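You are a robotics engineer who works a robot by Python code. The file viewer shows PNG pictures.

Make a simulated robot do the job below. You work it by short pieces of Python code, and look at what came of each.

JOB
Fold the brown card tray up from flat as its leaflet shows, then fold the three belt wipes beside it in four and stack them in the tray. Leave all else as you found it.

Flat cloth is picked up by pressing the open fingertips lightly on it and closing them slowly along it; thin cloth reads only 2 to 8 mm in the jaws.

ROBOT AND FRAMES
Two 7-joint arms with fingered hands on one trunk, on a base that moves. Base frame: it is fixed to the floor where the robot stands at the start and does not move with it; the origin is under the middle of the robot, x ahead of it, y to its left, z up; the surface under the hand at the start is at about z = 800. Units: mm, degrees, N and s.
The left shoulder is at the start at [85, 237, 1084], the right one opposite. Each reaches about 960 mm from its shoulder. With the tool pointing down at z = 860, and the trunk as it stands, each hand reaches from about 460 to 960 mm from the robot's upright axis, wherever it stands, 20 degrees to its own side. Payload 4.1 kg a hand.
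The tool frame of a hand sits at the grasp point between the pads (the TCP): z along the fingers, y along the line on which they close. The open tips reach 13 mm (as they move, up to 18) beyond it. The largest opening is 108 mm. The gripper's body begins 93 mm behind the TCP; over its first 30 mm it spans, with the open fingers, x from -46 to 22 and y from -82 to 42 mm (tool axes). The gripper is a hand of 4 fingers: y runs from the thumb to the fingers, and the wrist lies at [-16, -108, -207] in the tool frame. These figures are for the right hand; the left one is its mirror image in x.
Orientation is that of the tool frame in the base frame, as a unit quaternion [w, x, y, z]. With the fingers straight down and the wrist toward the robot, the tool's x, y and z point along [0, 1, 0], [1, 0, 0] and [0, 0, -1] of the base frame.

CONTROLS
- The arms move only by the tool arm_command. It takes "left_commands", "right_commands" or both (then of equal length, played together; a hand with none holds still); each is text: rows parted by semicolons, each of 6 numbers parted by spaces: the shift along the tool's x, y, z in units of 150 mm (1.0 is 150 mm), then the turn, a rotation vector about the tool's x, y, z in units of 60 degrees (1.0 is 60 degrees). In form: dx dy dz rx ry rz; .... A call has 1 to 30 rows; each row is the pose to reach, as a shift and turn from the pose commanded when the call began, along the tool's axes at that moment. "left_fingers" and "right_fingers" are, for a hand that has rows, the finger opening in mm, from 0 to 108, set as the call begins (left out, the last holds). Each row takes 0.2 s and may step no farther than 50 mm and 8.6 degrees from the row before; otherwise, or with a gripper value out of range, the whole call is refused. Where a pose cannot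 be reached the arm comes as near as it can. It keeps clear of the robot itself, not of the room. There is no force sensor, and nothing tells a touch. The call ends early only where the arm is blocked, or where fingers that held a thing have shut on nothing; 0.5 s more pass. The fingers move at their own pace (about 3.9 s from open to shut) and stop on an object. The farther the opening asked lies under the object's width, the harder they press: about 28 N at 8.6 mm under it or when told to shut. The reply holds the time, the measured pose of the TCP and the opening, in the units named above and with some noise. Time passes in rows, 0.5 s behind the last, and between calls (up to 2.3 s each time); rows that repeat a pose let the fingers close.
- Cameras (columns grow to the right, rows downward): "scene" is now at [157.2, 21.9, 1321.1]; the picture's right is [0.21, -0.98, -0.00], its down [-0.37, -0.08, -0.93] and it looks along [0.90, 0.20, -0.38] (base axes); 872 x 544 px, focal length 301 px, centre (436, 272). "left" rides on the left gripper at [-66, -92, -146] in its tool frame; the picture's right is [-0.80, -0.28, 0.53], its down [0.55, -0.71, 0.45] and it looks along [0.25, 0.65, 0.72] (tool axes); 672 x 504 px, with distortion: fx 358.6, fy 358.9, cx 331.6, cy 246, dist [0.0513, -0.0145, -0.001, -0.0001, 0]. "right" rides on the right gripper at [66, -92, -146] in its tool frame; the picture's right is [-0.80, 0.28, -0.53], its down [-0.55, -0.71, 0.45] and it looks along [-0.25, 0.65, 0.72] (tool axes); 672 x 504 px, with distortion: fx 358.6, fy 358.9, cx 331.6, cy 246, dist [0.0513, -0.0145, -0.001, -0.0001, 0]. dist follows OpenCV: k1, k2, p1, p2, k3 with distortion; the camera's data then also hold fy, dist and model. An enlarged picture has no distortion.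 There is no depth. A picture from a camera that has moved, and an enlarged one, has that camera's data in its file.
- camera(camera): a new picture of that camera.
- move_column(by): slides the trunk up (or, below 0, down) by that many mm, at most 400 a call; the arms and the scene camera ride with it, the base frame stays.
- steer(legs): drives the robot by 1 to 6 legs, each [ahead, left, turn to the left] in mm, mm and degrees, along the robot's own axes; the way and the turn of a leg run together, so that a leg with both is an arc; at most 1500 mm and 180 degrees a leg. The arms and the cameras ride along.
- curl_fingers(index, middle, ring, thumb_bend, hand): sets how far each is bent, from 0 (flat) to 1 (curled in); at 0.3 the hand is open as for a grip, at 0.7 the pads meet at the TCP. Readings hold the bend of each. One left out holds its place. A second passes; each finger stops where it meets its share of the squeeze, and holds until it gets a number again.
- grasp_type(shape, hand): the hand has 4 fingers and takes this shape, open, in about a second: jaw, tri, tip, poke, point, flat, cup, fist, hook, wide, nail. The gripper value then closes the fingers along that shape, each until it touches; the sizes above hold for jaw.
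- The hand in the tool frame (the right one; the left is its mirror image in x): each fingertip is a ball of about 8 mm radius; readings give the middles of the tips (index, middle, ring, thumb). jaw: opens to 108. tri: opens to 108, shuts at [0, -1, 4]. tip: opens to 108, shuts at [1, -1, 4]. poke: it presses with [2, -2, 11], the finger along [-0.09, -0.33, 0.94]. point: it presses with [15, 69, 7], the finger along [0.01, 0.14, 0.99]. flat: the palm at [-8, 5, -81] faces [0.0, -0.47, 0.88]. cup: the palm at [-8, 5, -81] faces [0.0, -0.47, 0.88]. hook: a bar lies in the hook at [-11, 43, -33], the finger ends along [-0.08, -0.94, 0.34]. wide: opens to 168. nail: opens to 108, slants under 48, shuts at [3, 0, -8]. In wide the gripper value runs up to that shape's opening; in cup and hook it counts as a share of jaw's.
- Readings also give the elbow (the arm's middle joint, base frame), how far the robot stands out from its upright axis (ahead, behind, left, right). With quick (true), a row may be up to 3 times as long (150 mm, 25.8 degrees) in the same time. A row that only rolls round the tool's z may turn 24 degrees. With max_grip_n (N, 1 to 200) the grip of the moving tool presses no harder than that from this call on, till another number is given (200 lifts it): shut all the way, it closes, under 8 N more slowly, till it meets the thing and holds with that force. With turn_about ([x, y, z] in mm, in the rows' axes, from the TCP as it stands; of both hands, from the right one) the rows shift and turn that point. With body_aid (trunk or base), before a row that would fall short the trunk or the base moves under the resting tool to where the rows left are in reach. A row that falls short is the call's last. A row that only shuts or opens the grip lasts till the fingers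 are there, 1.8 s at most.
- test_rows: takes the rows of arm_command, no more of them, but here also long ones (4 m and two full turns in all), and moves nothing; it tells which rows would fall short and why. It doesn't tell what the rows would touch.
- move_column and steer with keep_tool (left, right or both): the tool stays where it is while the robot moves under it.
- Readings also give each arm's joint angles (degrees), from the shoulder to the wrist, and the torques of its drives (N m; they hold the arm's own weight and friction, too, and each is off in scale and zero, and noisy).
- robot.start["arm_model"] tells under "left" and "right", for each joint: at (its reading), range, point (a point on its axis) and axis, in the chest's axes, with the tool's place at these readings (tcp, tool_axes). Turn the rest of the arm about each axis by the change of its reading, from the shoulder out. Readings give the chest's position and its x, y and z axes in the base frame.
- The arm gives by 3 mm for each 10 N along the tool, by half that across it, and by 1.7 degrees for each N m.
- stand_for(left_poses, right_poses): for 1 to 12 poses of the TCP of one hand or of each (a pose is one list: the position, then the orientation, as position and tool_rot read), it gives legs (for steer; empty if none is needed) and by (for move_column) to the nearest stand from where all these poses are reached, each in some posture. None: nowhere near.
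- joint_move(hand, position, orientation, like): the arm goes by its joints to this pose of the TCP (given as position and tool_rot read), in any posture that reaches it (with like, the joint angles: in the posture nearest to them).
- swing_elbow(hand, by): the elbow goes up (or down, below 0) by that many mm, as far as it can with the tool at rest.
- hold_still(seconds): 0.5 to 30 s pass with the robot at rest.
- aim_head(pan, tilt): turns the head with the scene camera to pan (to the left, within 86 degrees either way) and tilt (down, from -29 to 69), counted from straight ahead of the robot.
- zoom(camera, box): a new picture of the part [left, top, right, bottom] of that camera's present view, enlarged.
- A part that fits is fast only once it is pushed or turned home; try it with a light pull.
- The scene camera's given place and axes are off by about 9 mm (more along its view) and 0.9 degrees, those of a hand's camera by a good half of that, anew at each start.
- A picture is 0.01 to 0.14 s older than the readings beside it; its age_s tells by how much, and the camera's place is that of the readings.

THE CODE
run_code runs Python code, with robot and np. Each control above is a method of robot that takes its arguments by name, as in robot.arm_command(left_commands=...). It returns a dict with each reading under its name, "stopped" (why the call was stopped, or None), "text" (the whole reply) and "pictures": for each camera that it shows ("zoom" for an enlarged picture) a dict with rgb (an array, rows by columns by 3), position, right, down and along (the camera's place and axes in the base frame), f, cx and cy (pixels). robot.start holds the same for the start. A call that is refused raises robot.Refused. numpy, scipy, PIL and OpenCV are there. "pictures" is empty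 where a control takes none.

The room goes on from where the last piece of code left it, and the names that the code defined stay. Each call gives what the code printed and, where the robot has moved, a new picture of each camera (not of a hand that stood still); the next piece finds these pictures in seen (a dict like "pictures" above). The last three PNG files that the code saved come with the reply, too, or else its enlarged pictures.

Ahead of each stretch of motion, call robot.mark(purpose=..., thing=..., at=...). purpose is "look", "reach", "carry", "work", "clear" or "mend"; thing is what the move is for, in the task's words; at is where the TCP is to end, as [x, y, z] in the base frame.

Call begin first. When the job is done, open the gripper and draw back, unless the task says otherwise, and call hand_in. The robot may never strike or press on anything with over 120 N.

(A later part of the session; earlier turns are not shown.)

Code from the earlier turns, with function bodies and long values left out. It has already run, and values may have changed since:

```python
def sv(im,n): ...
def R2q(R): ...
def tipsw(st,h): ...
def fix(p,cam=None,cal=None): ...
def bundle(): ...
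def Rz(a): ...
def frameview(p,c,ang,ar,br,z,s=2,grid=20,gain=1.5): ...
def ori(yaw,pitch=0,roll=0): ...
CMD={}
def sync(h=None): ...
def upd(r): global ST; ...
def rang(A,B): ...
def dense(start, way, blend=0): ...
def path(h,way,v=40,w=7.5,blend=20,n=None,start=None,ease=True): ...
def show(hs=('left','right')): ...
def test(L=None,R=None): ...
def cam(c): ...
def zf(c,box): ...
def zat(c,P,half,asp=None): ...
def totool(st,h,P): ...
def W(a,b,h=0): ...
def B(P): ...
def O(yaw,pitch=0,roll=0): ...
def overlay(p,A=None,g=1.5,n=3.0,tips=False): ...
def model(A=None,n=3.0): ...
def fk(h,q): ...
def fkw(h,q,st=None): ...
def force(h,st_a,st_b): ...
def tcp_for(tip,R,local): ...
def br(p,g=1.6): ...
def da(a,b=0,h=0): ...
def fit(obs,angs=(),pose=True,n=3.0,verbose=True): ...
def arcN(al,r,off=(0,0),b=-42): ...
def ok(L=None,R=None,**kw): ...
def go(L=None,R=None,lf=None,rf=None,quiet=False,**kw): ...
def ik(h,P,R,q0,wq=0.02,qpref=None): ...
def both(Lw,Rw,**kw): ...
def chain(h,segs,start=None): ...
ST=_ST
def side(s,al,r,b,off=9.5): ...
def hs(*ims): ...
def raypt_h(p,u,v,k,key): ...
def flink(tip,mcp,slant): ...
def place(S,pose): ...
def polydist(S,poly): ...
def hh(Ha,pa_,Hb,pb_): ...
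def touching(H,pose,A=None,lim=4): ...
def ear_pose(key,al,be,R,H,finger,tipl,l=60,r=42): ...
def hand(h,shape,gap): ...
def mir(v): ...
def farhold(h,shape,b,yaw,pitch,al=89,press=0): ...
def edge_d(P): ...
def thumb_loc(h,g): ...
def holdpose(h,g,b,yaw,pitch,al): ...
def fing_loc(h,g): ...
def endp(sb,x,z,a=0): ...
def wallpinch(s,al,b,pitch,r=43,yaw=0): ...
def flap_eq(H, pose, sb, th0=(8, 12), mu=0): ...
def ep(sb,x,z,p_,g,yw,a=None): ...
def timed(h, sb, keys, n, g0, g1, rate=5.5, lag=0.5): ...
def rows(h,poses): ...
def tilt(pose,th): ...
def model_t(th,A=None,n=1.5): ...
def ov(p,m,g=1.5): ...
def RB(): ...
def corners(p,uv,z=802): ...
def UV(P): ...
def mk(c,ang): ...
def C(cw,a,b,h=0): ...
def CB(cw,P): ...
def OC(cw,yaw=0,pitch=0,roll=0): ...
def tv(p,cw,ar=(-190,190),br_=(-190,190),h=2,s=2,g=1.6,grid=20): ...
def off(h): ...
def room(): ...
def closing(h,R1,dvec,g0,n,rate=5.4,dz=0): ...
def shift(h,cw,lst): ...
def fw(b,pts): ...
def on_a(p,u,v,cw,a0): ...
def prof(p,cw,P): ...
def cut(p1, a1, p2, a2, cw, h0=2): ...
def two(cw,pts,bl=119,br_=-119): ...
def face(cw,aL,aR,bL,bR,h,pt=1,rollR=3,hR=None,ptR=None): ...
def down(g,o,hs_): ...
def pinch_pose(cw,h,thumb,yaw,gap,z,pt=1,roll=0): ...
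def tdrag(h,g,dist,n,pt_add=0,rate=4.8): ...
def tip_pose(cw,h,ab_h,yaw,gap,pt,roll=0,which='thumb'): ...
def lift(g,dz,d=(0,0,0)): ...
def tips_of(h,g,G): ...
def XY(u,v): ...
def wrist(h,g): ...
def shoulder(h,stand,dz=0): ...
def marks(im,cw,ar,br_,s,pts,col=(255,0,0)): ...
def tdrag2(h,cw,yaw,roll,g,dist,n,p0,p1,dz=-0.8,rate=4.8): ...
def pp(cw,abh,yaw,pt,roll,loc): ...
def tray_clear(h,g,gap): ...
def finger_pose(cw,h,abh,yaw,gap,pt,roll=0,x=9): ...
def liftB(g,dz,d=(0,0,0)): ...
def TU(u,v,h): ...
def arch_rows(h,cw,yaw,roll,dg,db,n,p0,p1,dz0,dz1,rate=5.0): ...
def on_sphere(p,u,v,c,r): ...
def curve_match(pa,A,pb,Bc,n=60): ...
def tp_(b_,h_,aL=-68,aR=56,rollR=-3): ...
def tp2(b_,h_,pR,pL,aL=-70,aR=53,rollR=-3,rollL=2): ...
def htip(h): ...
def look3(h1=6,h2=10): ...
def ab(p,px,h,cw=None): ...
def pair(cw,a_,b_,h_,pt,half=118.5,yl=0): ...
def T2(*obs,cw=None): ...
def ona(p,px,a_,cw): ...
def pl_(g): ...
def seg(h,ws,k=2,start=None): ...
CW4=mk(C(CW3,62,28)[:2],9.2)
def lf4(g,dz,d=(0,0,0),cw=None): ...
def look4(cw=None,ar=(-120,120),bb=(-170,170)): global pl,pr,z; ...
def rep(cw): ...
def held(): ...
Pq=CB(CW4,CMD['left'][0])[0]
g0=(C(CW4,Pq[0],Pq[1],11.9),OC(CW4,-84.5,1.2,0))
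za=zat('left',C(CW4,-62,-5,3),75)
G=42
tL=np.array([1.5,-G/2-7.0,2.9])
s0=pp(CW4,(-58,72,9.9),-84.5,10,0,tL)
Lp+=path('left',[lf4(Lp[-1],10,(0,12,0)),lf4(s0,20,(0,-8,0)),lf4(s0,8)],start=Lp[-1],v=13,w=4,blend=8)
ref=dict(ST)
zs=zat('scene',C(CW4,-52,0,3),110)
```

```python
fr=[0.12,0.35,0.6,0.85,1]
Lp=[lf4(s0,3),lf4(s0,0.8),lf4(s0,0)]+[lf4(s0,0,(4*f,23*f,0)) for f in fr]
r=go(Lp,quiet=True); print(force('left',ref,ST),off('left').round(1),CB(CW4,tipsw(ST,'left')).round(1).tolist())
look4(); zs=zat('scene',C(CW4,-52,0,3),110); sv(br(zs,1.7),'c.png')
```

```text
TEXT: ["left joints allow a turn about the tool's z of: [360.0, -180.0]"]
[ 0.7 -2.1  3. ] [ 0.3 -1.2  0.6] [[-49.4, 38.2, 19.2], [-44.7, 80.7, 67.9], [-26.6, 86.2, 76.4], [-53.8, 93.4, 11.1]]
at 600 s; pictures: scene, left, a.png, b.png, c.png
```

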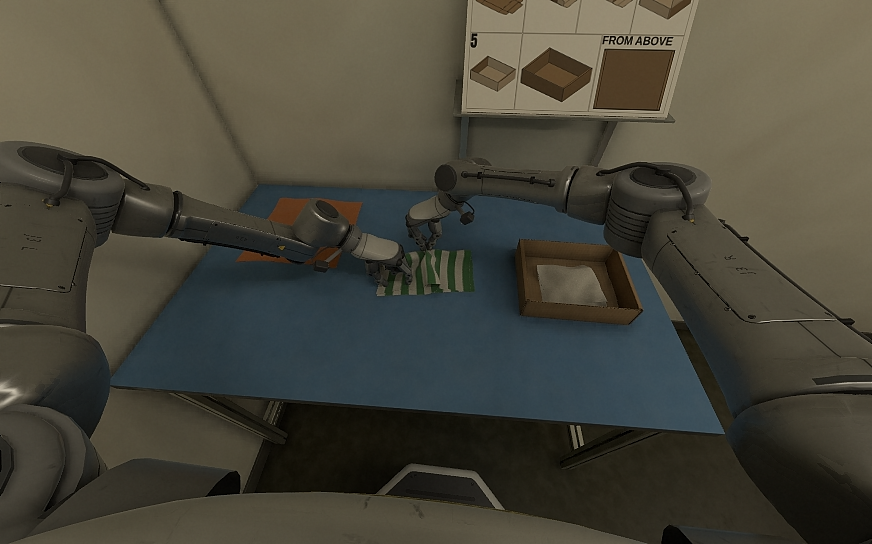

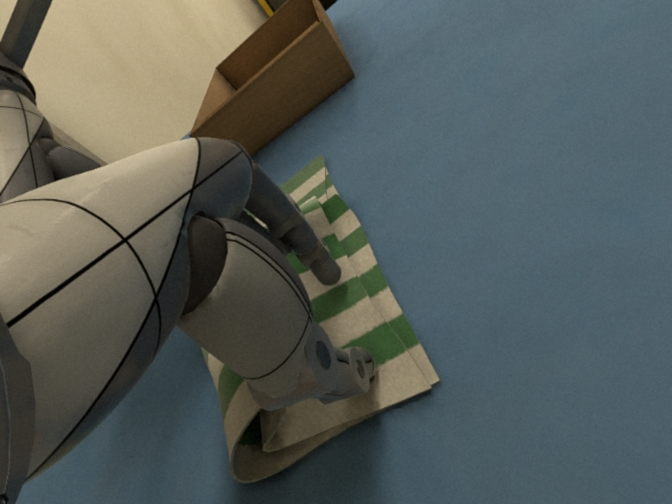

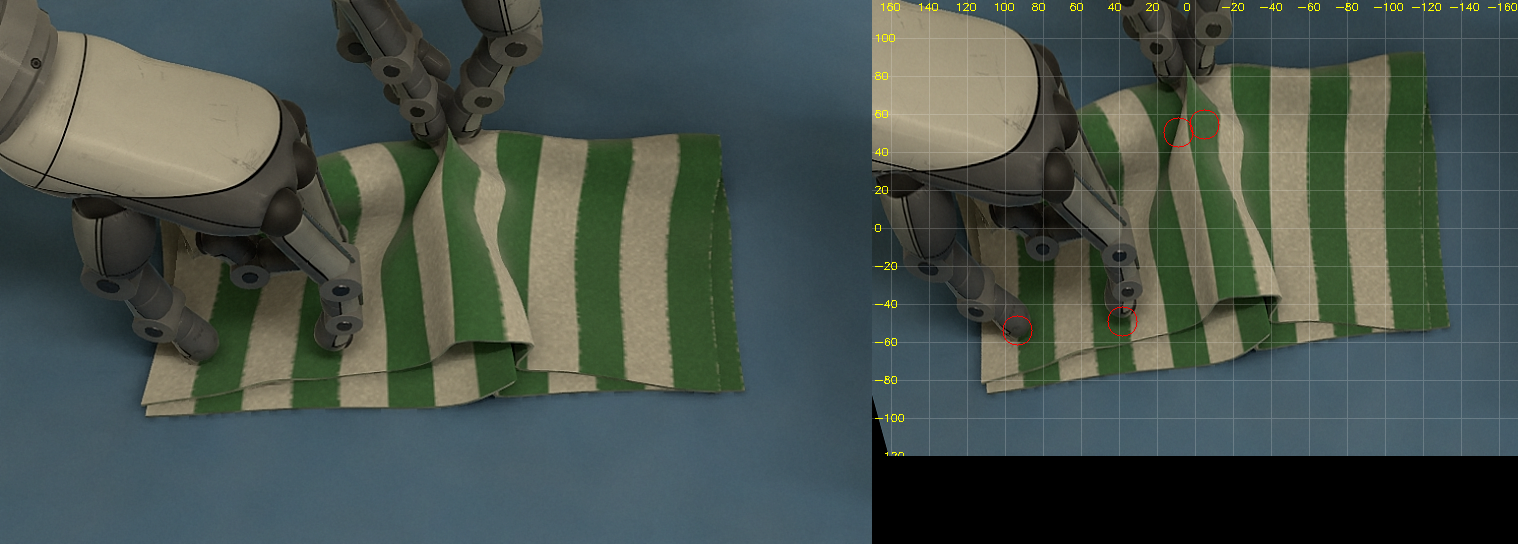

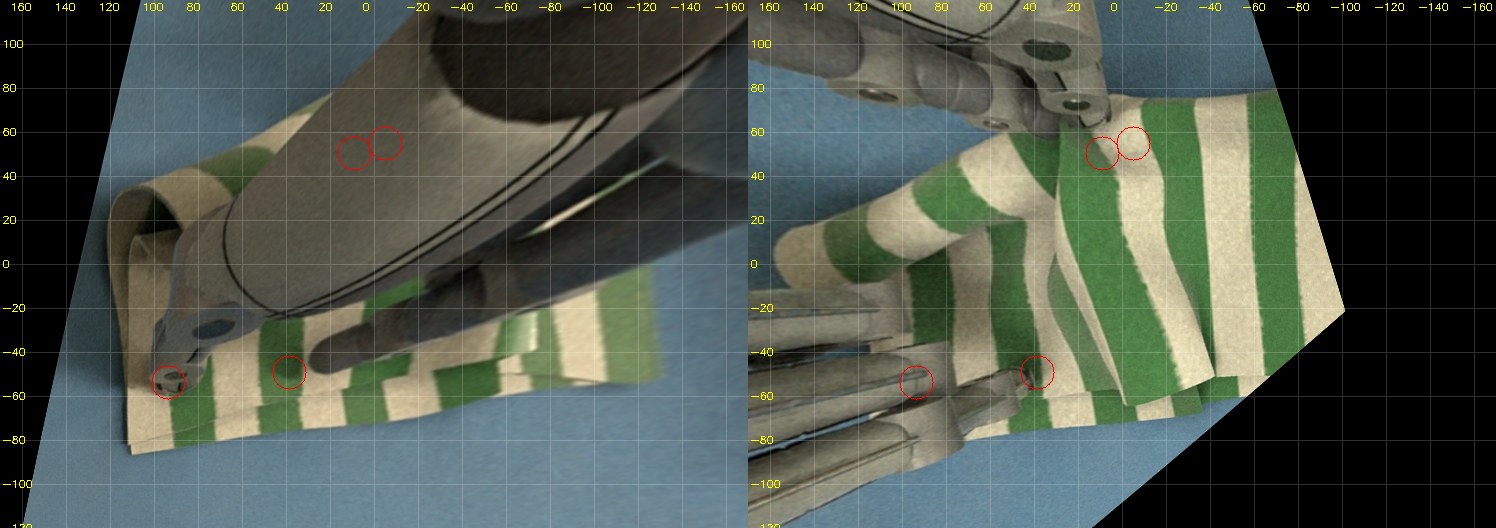

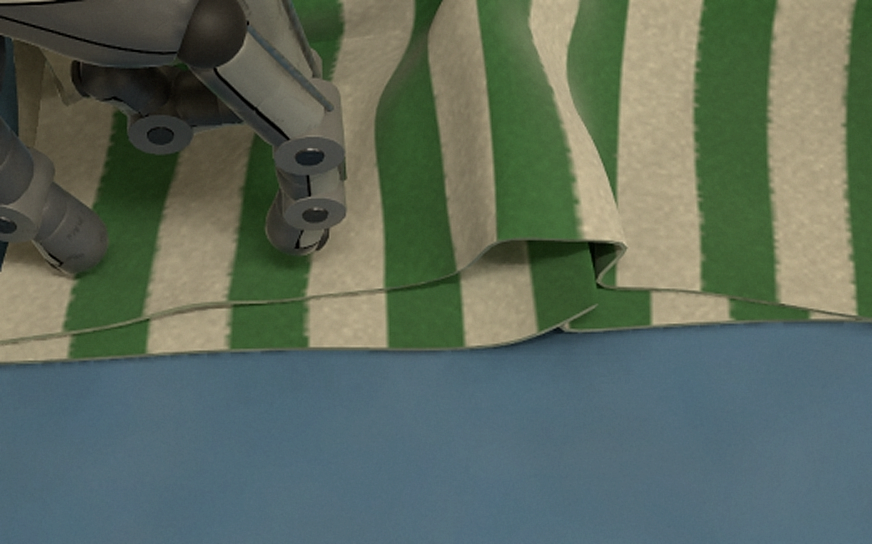

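```python
G=26; gL=(C(CW4,-62.3,-16,12.5),OC(CW4,-79,1.8,0))
Lp=[lf4(CMD['left'],4),lf4(CMD['left'],11,(-1,-3,0))]; Lp+=path('left',[lf4(Lp[-1],10,(-6,-25,0)),lf4(gL,22,(-5,10,0)),lf4(gL,13,(-2,0,0))],start=Lp[-1],v=22,w=4,blend=10)
print(len(Lp),min(hh(hand('left','jaw',G),a,hand('right','jaw',0),CMD['right']) for a in Lp+[gL]))
robot.mark(purpose='reach',thing='green striped belt wipe, lower layer at the middle',at=[float(x) for x in gL[0].round()])
r=go(Lp,lf=G,quiet=True); ref=dict(ST); oL2=off('left')*[1,1,0]; print(ST['left_finger_gap'],oL2,CB(CW4,tipsw(ST,'left')).round(1).tolist())
za=zat('left',C(CW4,-62,-15,3),75); zs=zat('scene',C(CW4,-62,-15,3),70); zr=zat('right',C(CW4,-62,-15,3),70)
sv(np.vstack([tv(p,CW4,(-85,-40),(-75,45),h=2.5,s=9,g=1.7,grid=10) for p in (za,zs,zr)]),'a.png')
```

```text
8 46.18030708460262
TEXT: ["left joints allow a turn about the tool's z of: [80.0, -160.0]"]
26.0 [-0.12192403 -0.34753776 -0.        ] [[-61.0, -36.2, 20.5], [-56.4, -8.6, 75.4], [-40.4, -1.8, 83.8], [-67.6, 3.7, 20.9]]
at 602 s; pictures: scene, left, a.png
```

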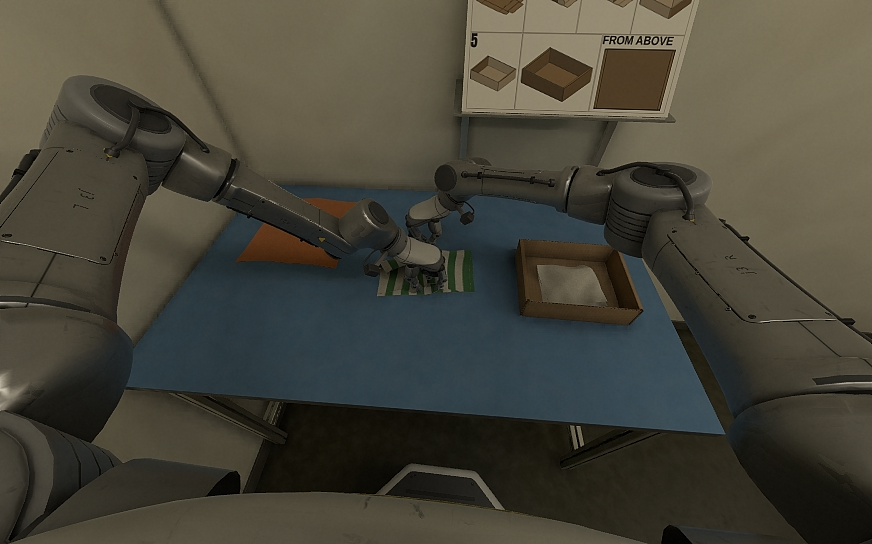

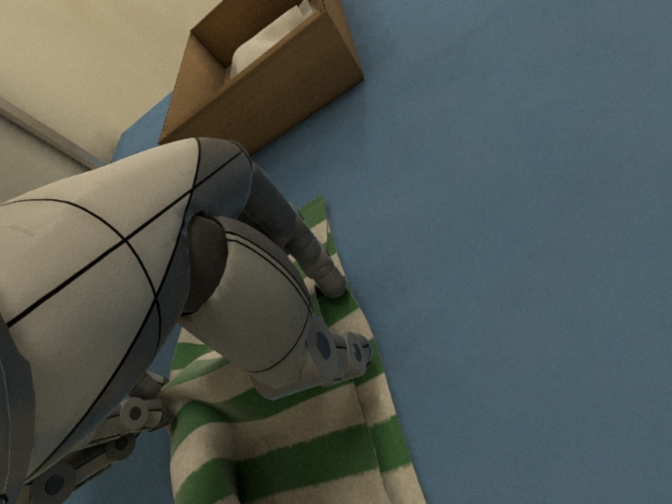

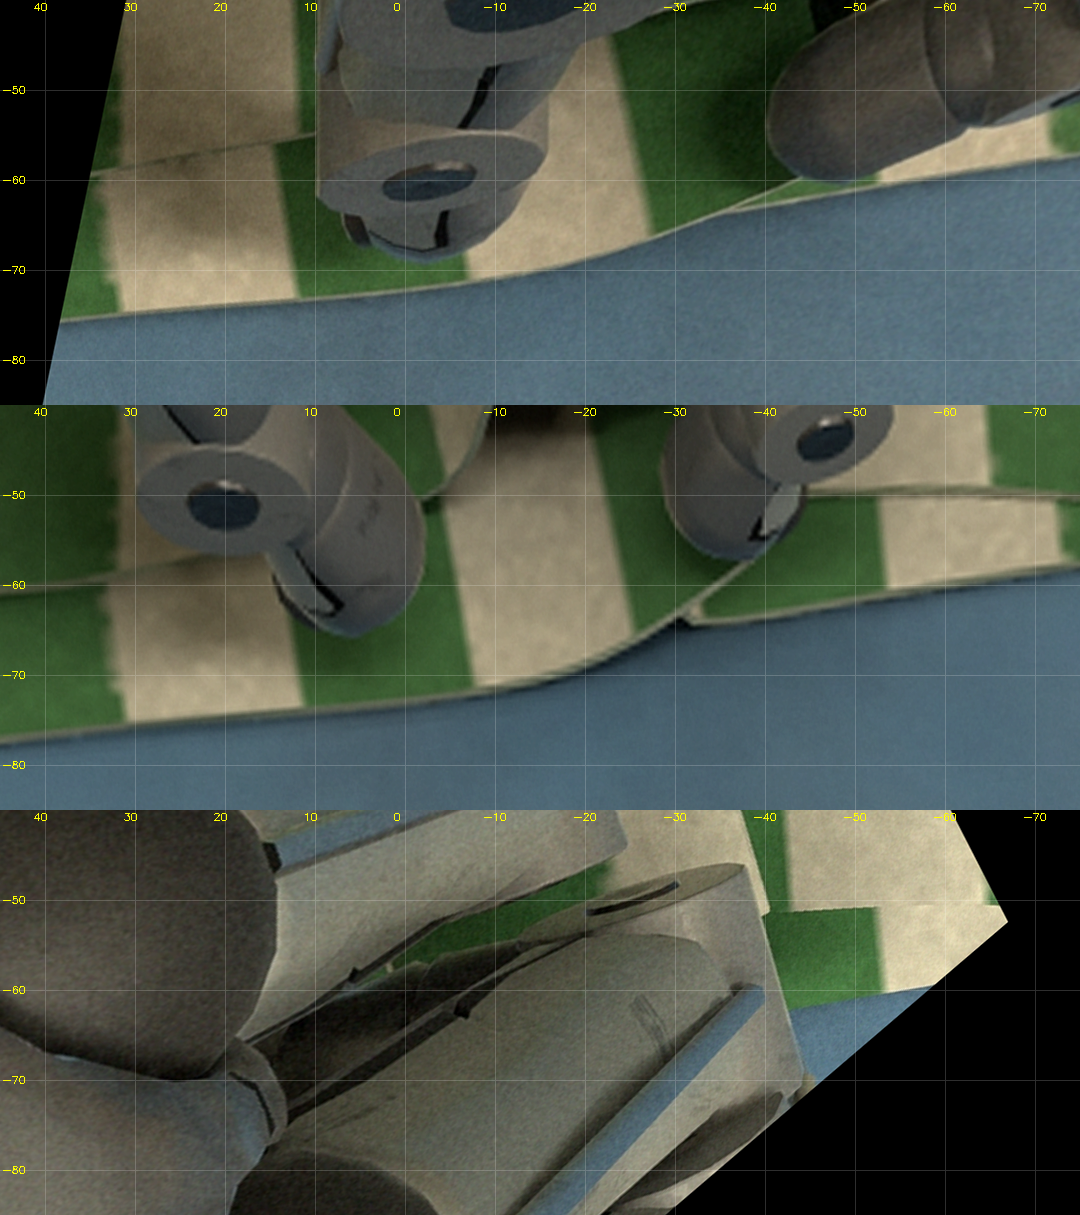

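```python
gL=(C(CW4,-59.5,-16,11.6),OC(CW4,-79,1.8,0))
Lp=[lf4((gL[0]-oL2,gL[1]),9,(-1.5,0,0))]+down(gL,oL2,(16,13,11.6))
r=go(Lp,quiet=True); print(force('left',ref,ST),off('left').round(1),ST['left_fingertips'],CB(CW4,tipsw(ST,'left')).round(1).tolist())
za=zat('left',C(CW4,-60,-15,3),55); zs=zat('scene',C(CW4,-60,-15,3),55); sv(hs(br(zs,1.8),br(za,1.6)),'c.png')
```

```text
TEXT: ["left joints allow a turn about the tool's z of: [70.0, -160.0]"]
[-0.1 -0.9  7. ] [ 0.5 -1.   2.3] [[-0.3, 20.1, 4.5], [9.4, -4.5, -51.2], [26.4, -7.9, -59.7], [1.0, -21.8, 3.3]] [[-55.4, -36.7, 10.1], [-51.0, -8.7, 64.9], [-35.0, -1.9, 73.3], [-62.1, 4.8, 9.8]]
at 603 s; pictures: scene, left, c.png
```

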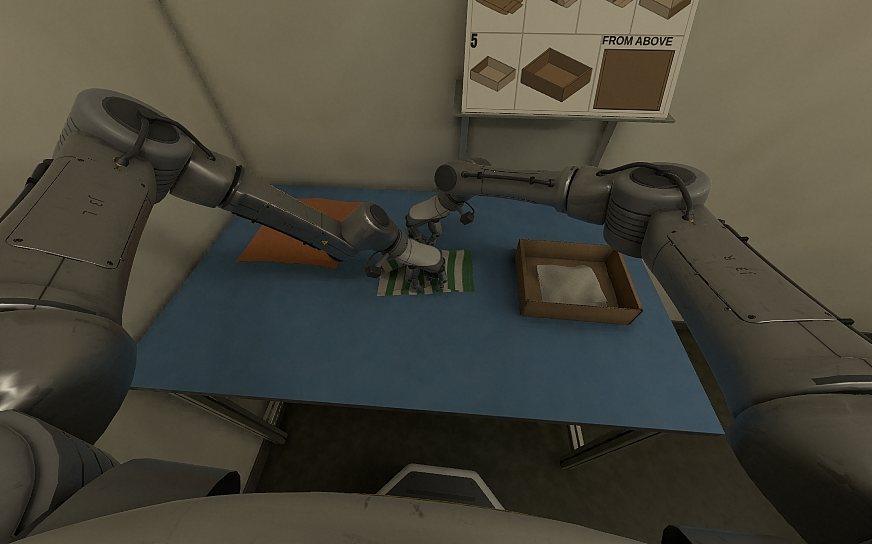

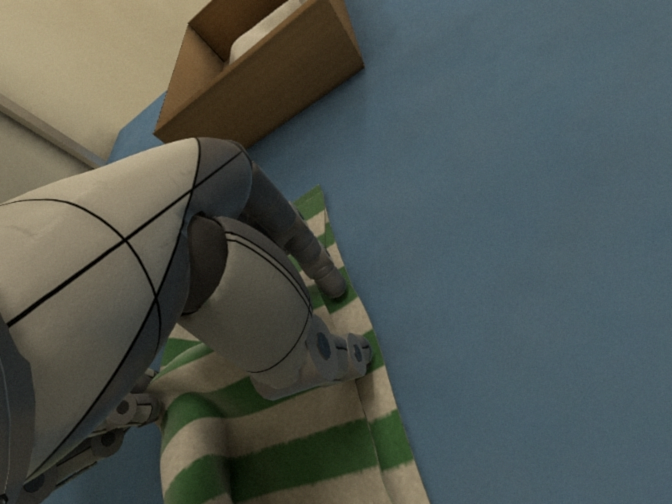

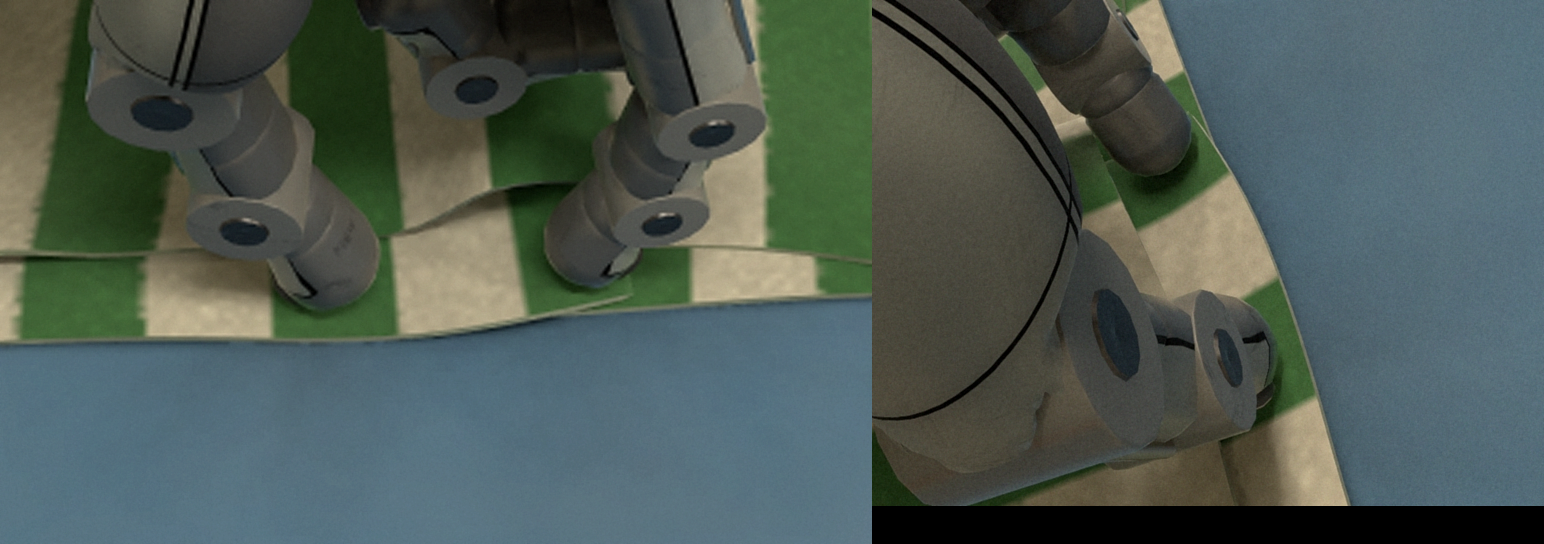

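```python
try: r=go(L=tdrag2('left',CW4,-79,0,26,13.5,9,1.8,2.0,dz=0.0),lf=0,max_grip_n=200,quiet=True)
except RuntimeError as e: print(e); sync('left')
held(); print(force('left',ref,ST),off('left').round(1),ST['left_finger_gap'],ST['left_fingertips'],CB(CW4,tipsw(ST,'left')).round(1).tolist())
za=zat('left',C(CW4,-60,-20,3),55); zs=zat('scene',C(CW4,-60,-20,3),55); sv(hs(br(zs,1.8),br(za,1.6)),'c.png')
```

```text
TEXT: ["left joints allow a turn about the tool's z of: [60.0, -160.0]"]
left thumb-index 8.8 thumb-middle 59.6
right thumb-index 14.6 thumb-middle 15.4
[ 2.  -3.6  3.8] [ 1.1 -1.3  1.5] 0.9 [[-2.4, -1.4, 2.7], [9.0, -3.6, -57.0], [27.0, -7.3, -65.5], [-1.3, -10.0, 1.4]] [[-58.5, -29.5, 10.4], [-48.1, -23.2, 69.9], [-31.2, -15.9, 78.3], [-59.1, -20.9, 11.4]]
at 606 s; pictures: scene, left, c.png
```

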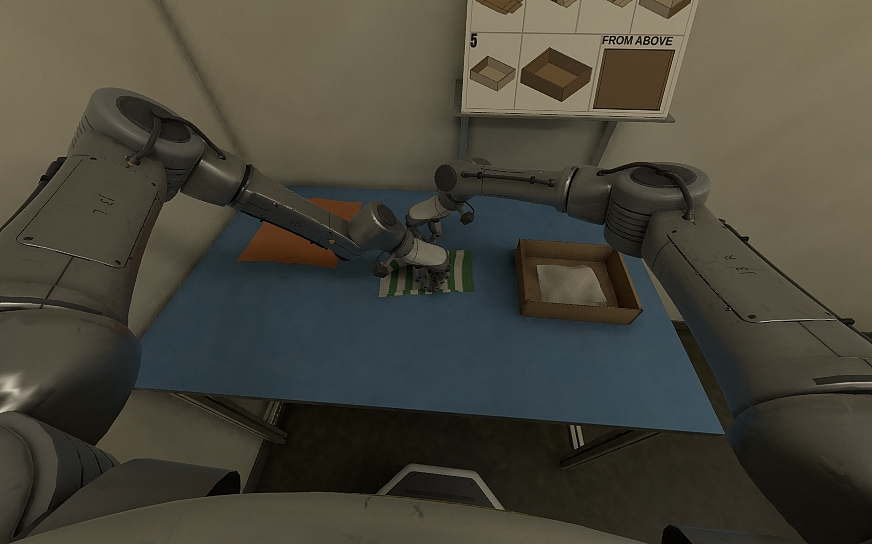

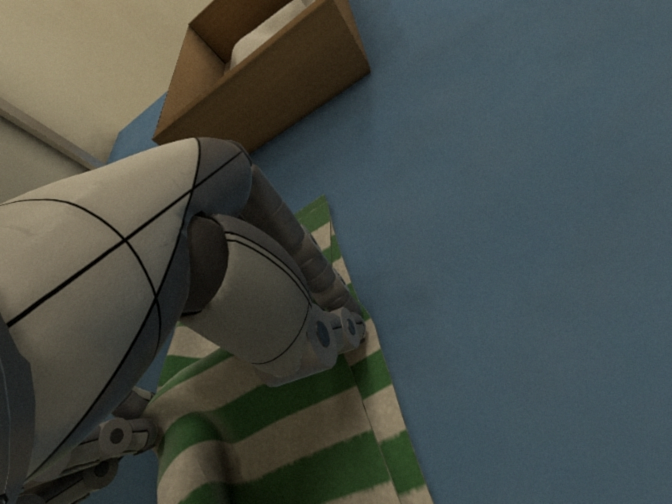

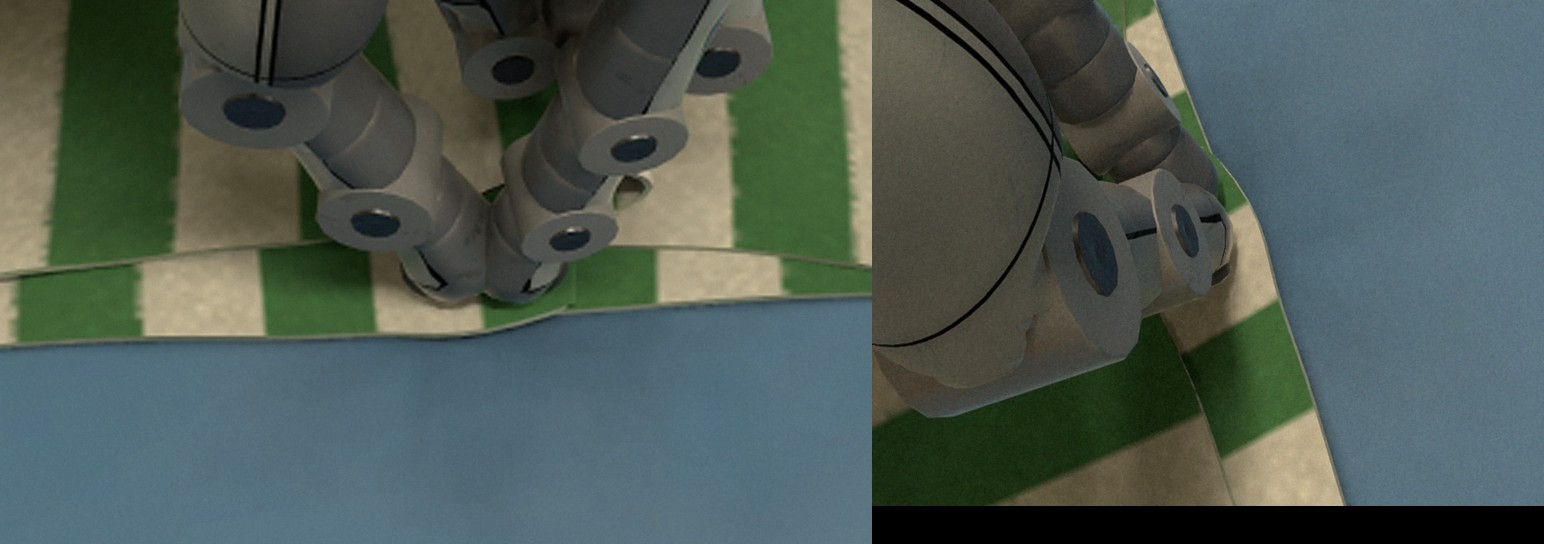

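```python
G=54; tL=np.array([1.3,-G/2-6.8,2.9])
s0=pp(CW4,(-64.5,10,9.3),-83,13,0,tL); s1=pp(CW4,(-64.5,32,9.3),-83,13,0,tL)
Lp=shift('left',CW4,[(-0.5,0,5),(-2,0,12),(-4,0,17)]); Lp+=path('left',[lf4(s0,13,(-3,0,0)),lf4(s0,7)],start=Lp[-1],v=6,w=2.2,blend=4,n=7)
robot.mark(purpose='mend',thing='green striped belt wipe, lower layer at the middle',at=[float(x) for x in s1[0].round()])
r=go(Lp,lf=G,quiet=True); ref=dict(ST); print(ST['left_finger_gap'],off('left'),CB(CW4,tipsw(ST,'left')).round(1).tolist())
za=zat('left',C(CW4,-62,-5,3),75); zs=zat('scene',C(CW4,-62,-5,3),70)
sv(np.vstack([marks(tv(p,CW4,(-85,-40),(-75,45),h=2.5,s=9,g=1.7,grid=10),CW4,(-85,-40),(-75,45),9,[tipsw(ST,'left')[3]]) for p in (za,zs)]),'a.png')
```

```text
TEXT: ["left joints allow a turn about the tool's z of: [100.0, -170.0]"]
52.7 [ 0.37458631  0.38116072 -0.92901882] [[-56.8, -56.4, 29.9], [-54.1, -5.5, 74.4], [-37.6, 2.8, 82.2], [-63.0, 11.7, 15.1]]
at 608 s; pictures: scene, left, a.png
```

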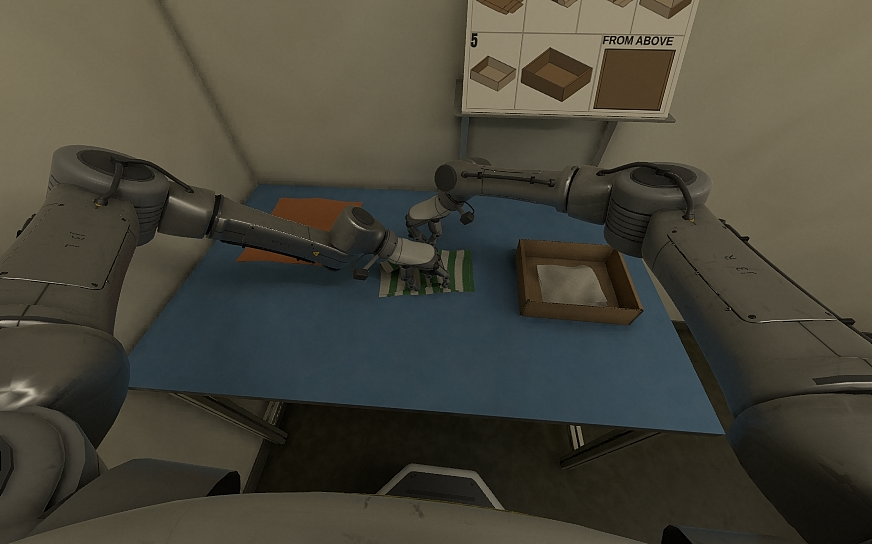

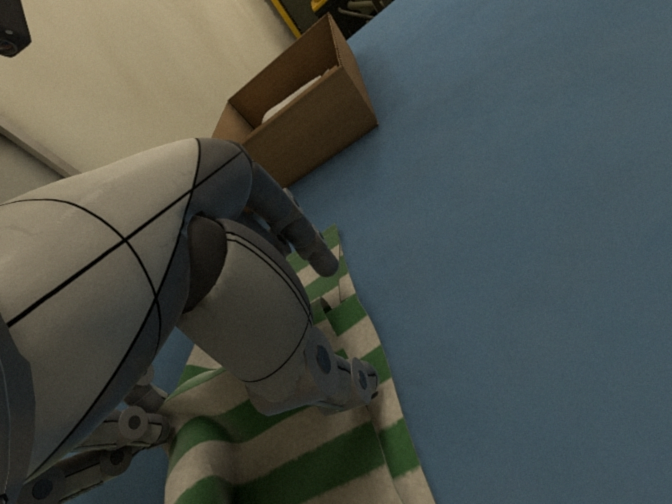

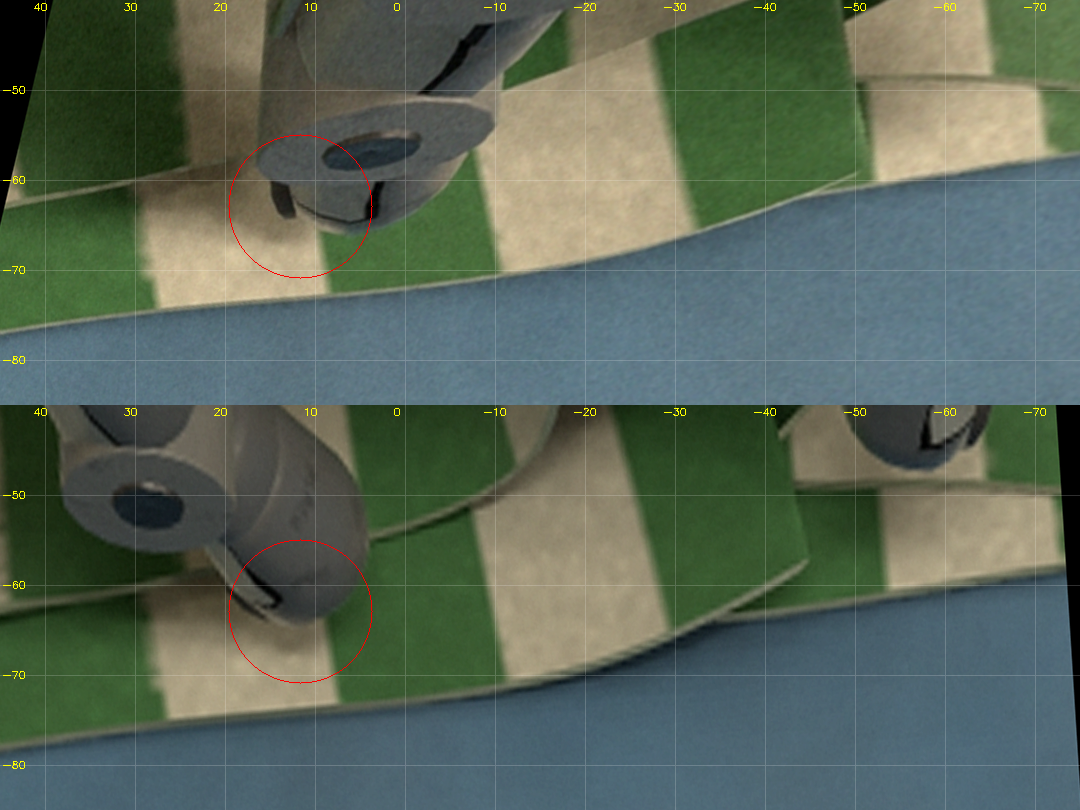

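```python
s0=pp(CW4,(-65.8,9.5,9.3),-83,13,0,tL)
fr=[0.12,0.35,0.6,0.85,1]
Lp=[lf4(s0,3),lf4(s0,0.8),lf4(s0,0)]+[lf4(s0,0,(0,23*f,0)) for f in fr]
r=go(Lp,quiet=True); print(force('left',ref,ST),off('left').round(1),CB(CW4,tipsw(ST,'left')).round(1).tolist())
za=zat('left',C(CW4,-62,-5,3),75); zs=zat('scene',C(CW4,-62,-5,3),70); zr=zat('right',C(CW4,-62,-15,3),70)
sv(np.vstack([marks(tv(p,CW4,(-85,-40),(-75,45),h=2.5,s=9,g=1.7,grid=10),CW4,(-85,-40),(-75,45),9,tipsw(ST,'left')[[0,3]]) for p in (za,zs,zr)]),'a.png'); sv(br(zs,1.8),'c.png')
```

```text
TEXT: ["left joints allow a turn about the tool's z of: [110.0, -170.0]"]
[ 0.6 -2.8  2.9] [ 0.3 -0.4  0.7] [[-58.4, -34.7, 24.5], [-55.7, 16.2, 69.0], [-39.2, 24.5, 76.8], [-63.8, 31.9, 10.1]]
at 610 s; pictures: scene, left, a.png, c.png
```

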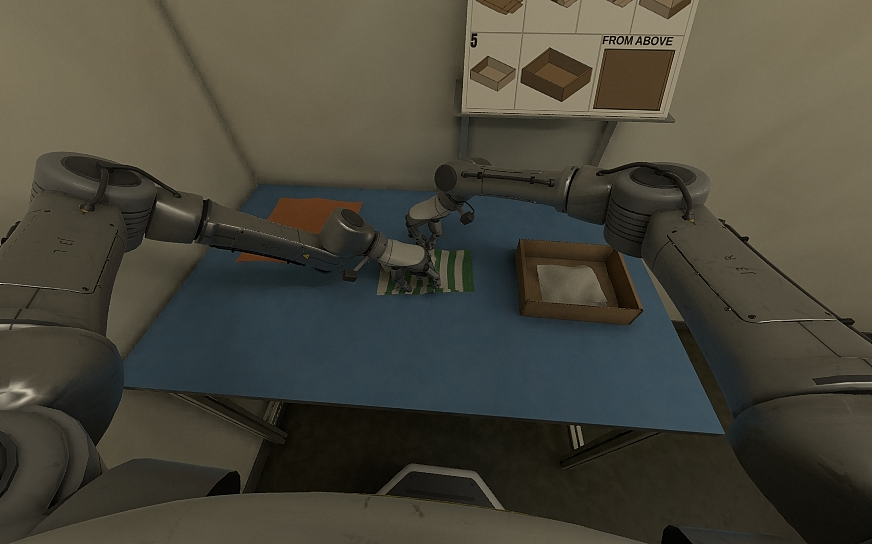

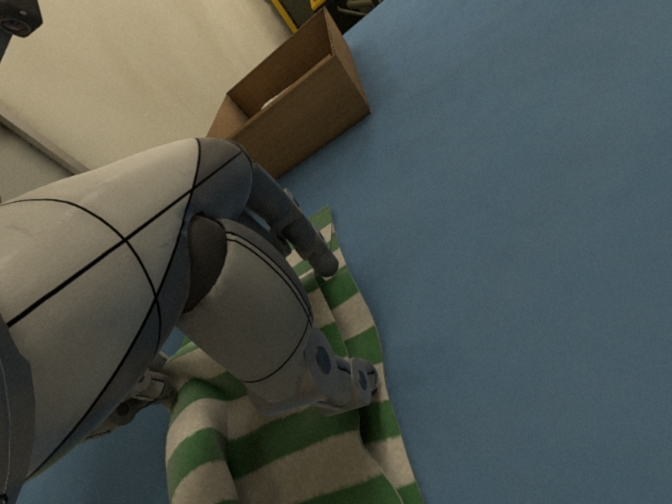

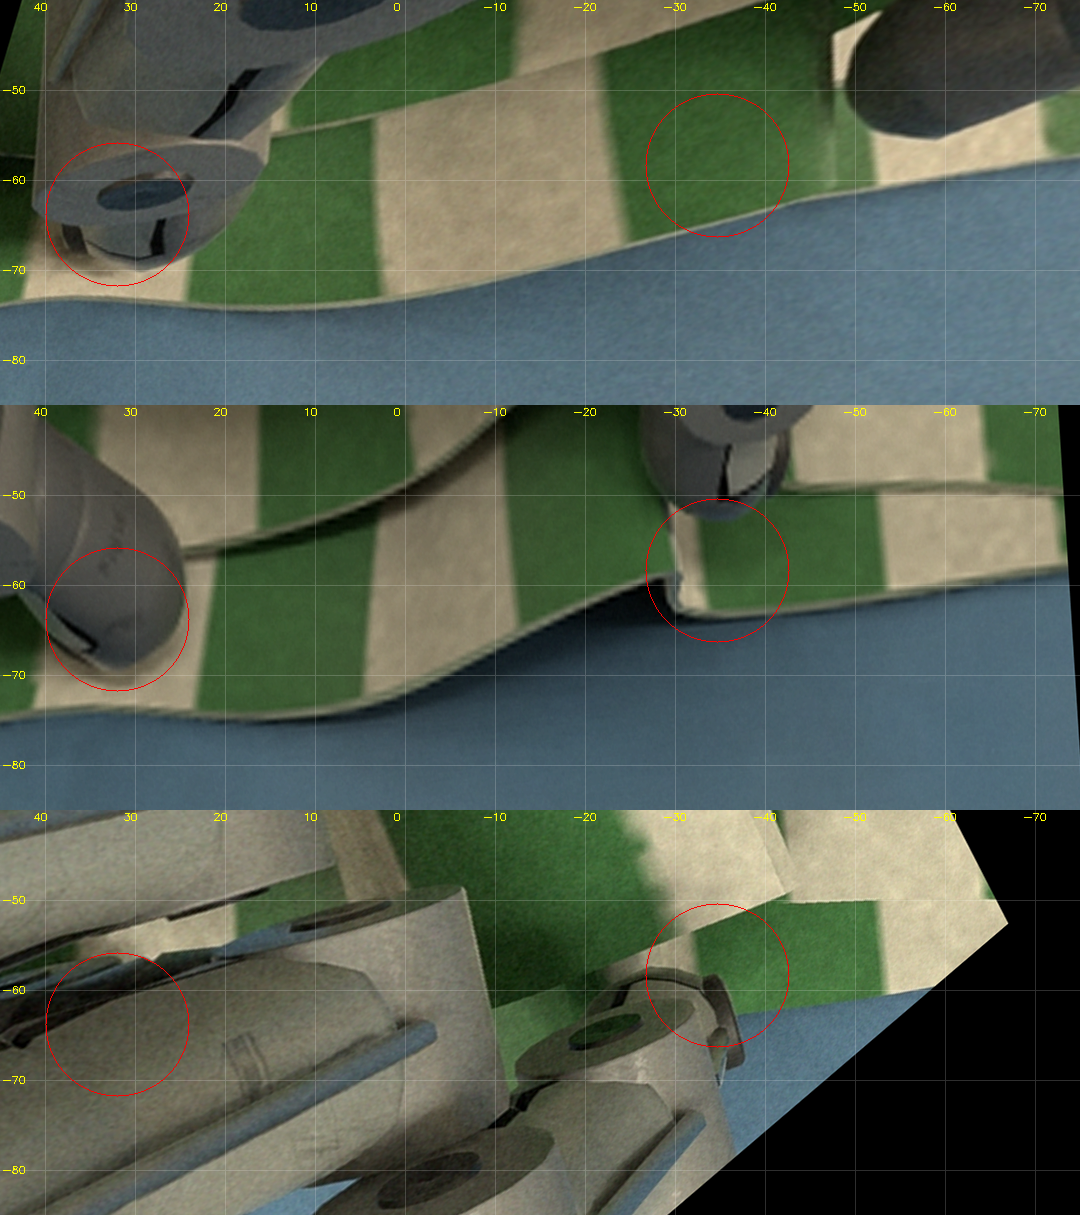

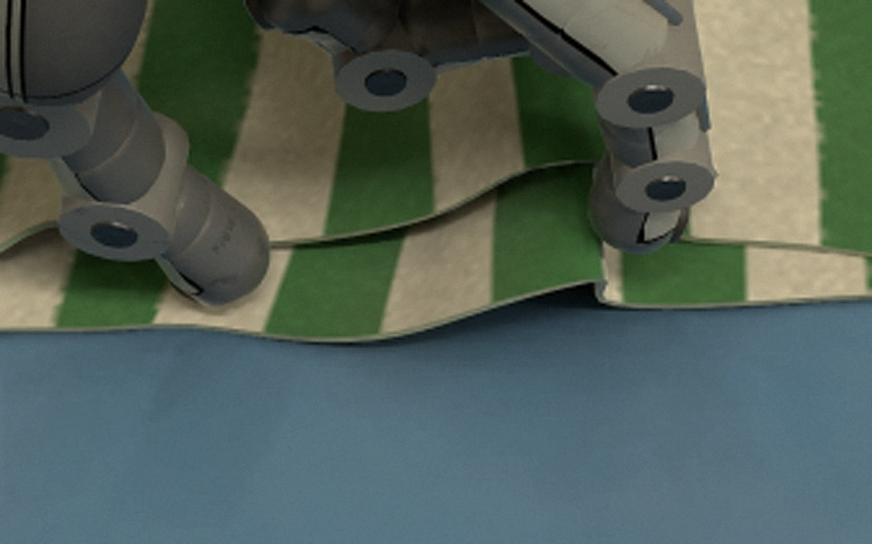

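```python
G=60; th=CB(CW4,CMD['left'][0]+CMD['left'][1]@tL)[0]; print(th)
tL2=np.array([1.5,-G/2-6.8,2.9])
Lp=[pp(CW4,(th[0],th[1],9.3),-82,p_,0,tL+(tL2-tL)*f) for p_,f in ((13,0.6),(11,1),(8,1),(5,1),(2.8,1))]+[pp(CW4,(th[0],th[1],8.7),-81.5,1.5,0,tL2)]
robot.mark(purpose='reach',thing='green striped belt wipe, lower layer at the middle',at=[float(x) for x in Lp[-1][0].round()])
r=go(Lp,lf=G,quiet=True); print(force('left',ref,ST),off('left').round(1),ST['left_finger_gap'],ST['left_fingertips'],CB(CW4,tipsw(ST,'left')).round(1).tolist(),CB(CW4,CMD['left'][0]))
za=zat('left',C(CW4,-60,-5,3),70); zs=zat('scene',C(CW4,-60,-5,3),70); sv(hs(br(zs,1.8),br(za,1.6)),'c.png')
```

```text
[-65.8  32.5   9.3]
TEXT: ["left joints allow a turn about the tool's z of: [70.0, -160.0]"]
[-0.3 -3.3  4.3] [ 0.2 -0.3  1. ] 64.2 [[0.1, 38.0, 4.1], [9.2, -4.2, -50.8], [26.6, -8.5, -59.8], [4.1, -39.7, 2.6]] [[-55.8, -41.9, 10.4], [-53.6, 2.4, 64.3], [-37.1, 9.5, 73.3], [-63.7, 35.5, 10.1]] [[-61.85722209  -4.02994665  12.56231794]]
at 612 s; pictures: scene, left, c.png
```

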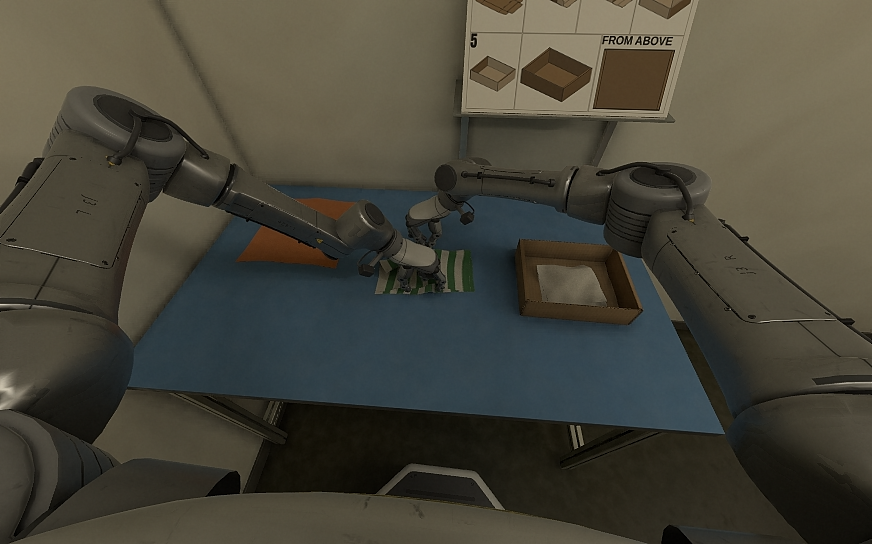

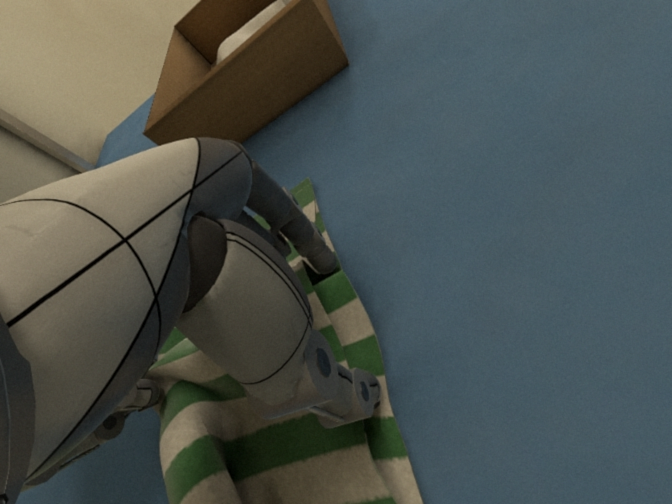

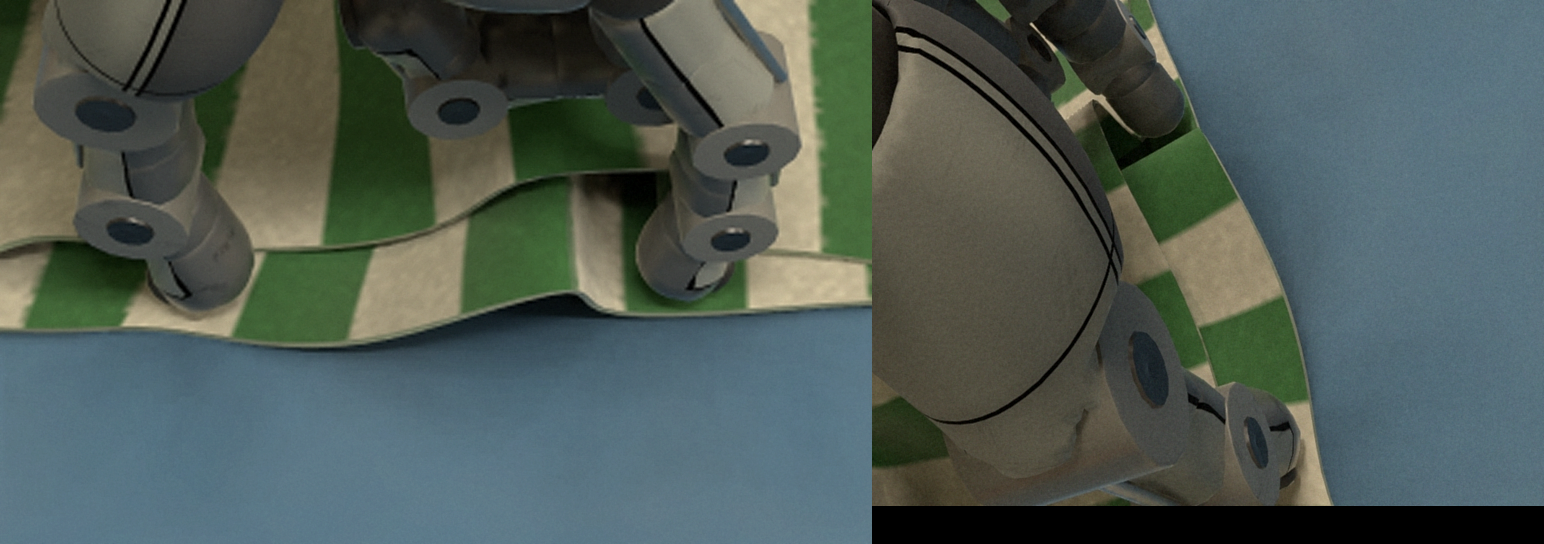

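```python
try: r=go(L=tdrag2('left',CW4,-81.5,0,62,20,16,1.5,2.0,dz=-0.8),lf=0,max_grip_n=200,quiet=True)
except RuntimeError as e: print(e); sync('left')
held(); print(force('left',ref,ST),off('left').round(1),ST['left_finger_gap'],ST['left_fingertips'],CB(CW4,tipsw(ST,'left')).round(1).tolist())
look4(); za=zat('left',C(CW4,-60,-20,3),60); zs=zat('scene',C(CW4,-60,-20,3),60); sv(hs(br(zs,1.8),br(za,1.6)),'c.png')
```

```text
STOPPED: stopped in row 16 (left hand): the held thing left the tool; the commanded pose is now the measured one
TEXT: ["left joints allow a turn about the tool's z of: [60.0, -160.0]", 'stopped in row 16 (left hand): the held thing left the tool; the commanded pose is now the measured one']
left pos [602.4 198.8 813.5] err [0.3 1.  1.7] aerr 0.6 gap 0.0 q [86.2, 46.3, -123.7, 96.0, -10.4, 10.2, 88.0] elb [416.0, 513.0, 1236.0]
   tips [[-3.9, -9.8, -0.9], [9.4, -4.3, -54.9], [27.6, -7.0, -63.7], [0.0, -18.0, 2.3]] tq [21.88, 7.13, 8.05, 0.46, 0.36, 0.1, 0.03]
right pos [709.6 248.2 844.4] err [ 0.6 -0.5 -0.6] aerr 0.3 gap 0.0 q [80.1, 21.4, -84.1, 67.3, 112.2, -44.1, -42.4] elb [548.0, -125.0, 1164.0]
   tips [[4.5, -0.5, 2.5], [-10.9, -3.7, 3.3], [-26.8, 0.9, 0.1], [0.2, -14.4, 3.0]] tq [25.6, 6.81, 9.58, 0.49, -1.07, 0.35, 0.26]
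stopped
left thumb-index 9.6 thumb-middle 59.6
right thumb-index 14.6 thumb-middle 15.4
[-0.6 -1.8  0.2] [0. 0. 0.] 0.0 [[-3.9, -9.8, -0.9], [9.4, -4.3, -54.9], [27.6, -7.0, -63.7], [0.0, -18.0, 2.3]] [[-63.8, -13.7, 14.2], [-50.0, -15.9, 68.3], [-32.5, -10.3, 77.0], [-61.1, -5.1, 10.8]]
at 617 s; pictures: scene, left, a.png, b.png, c.png
```

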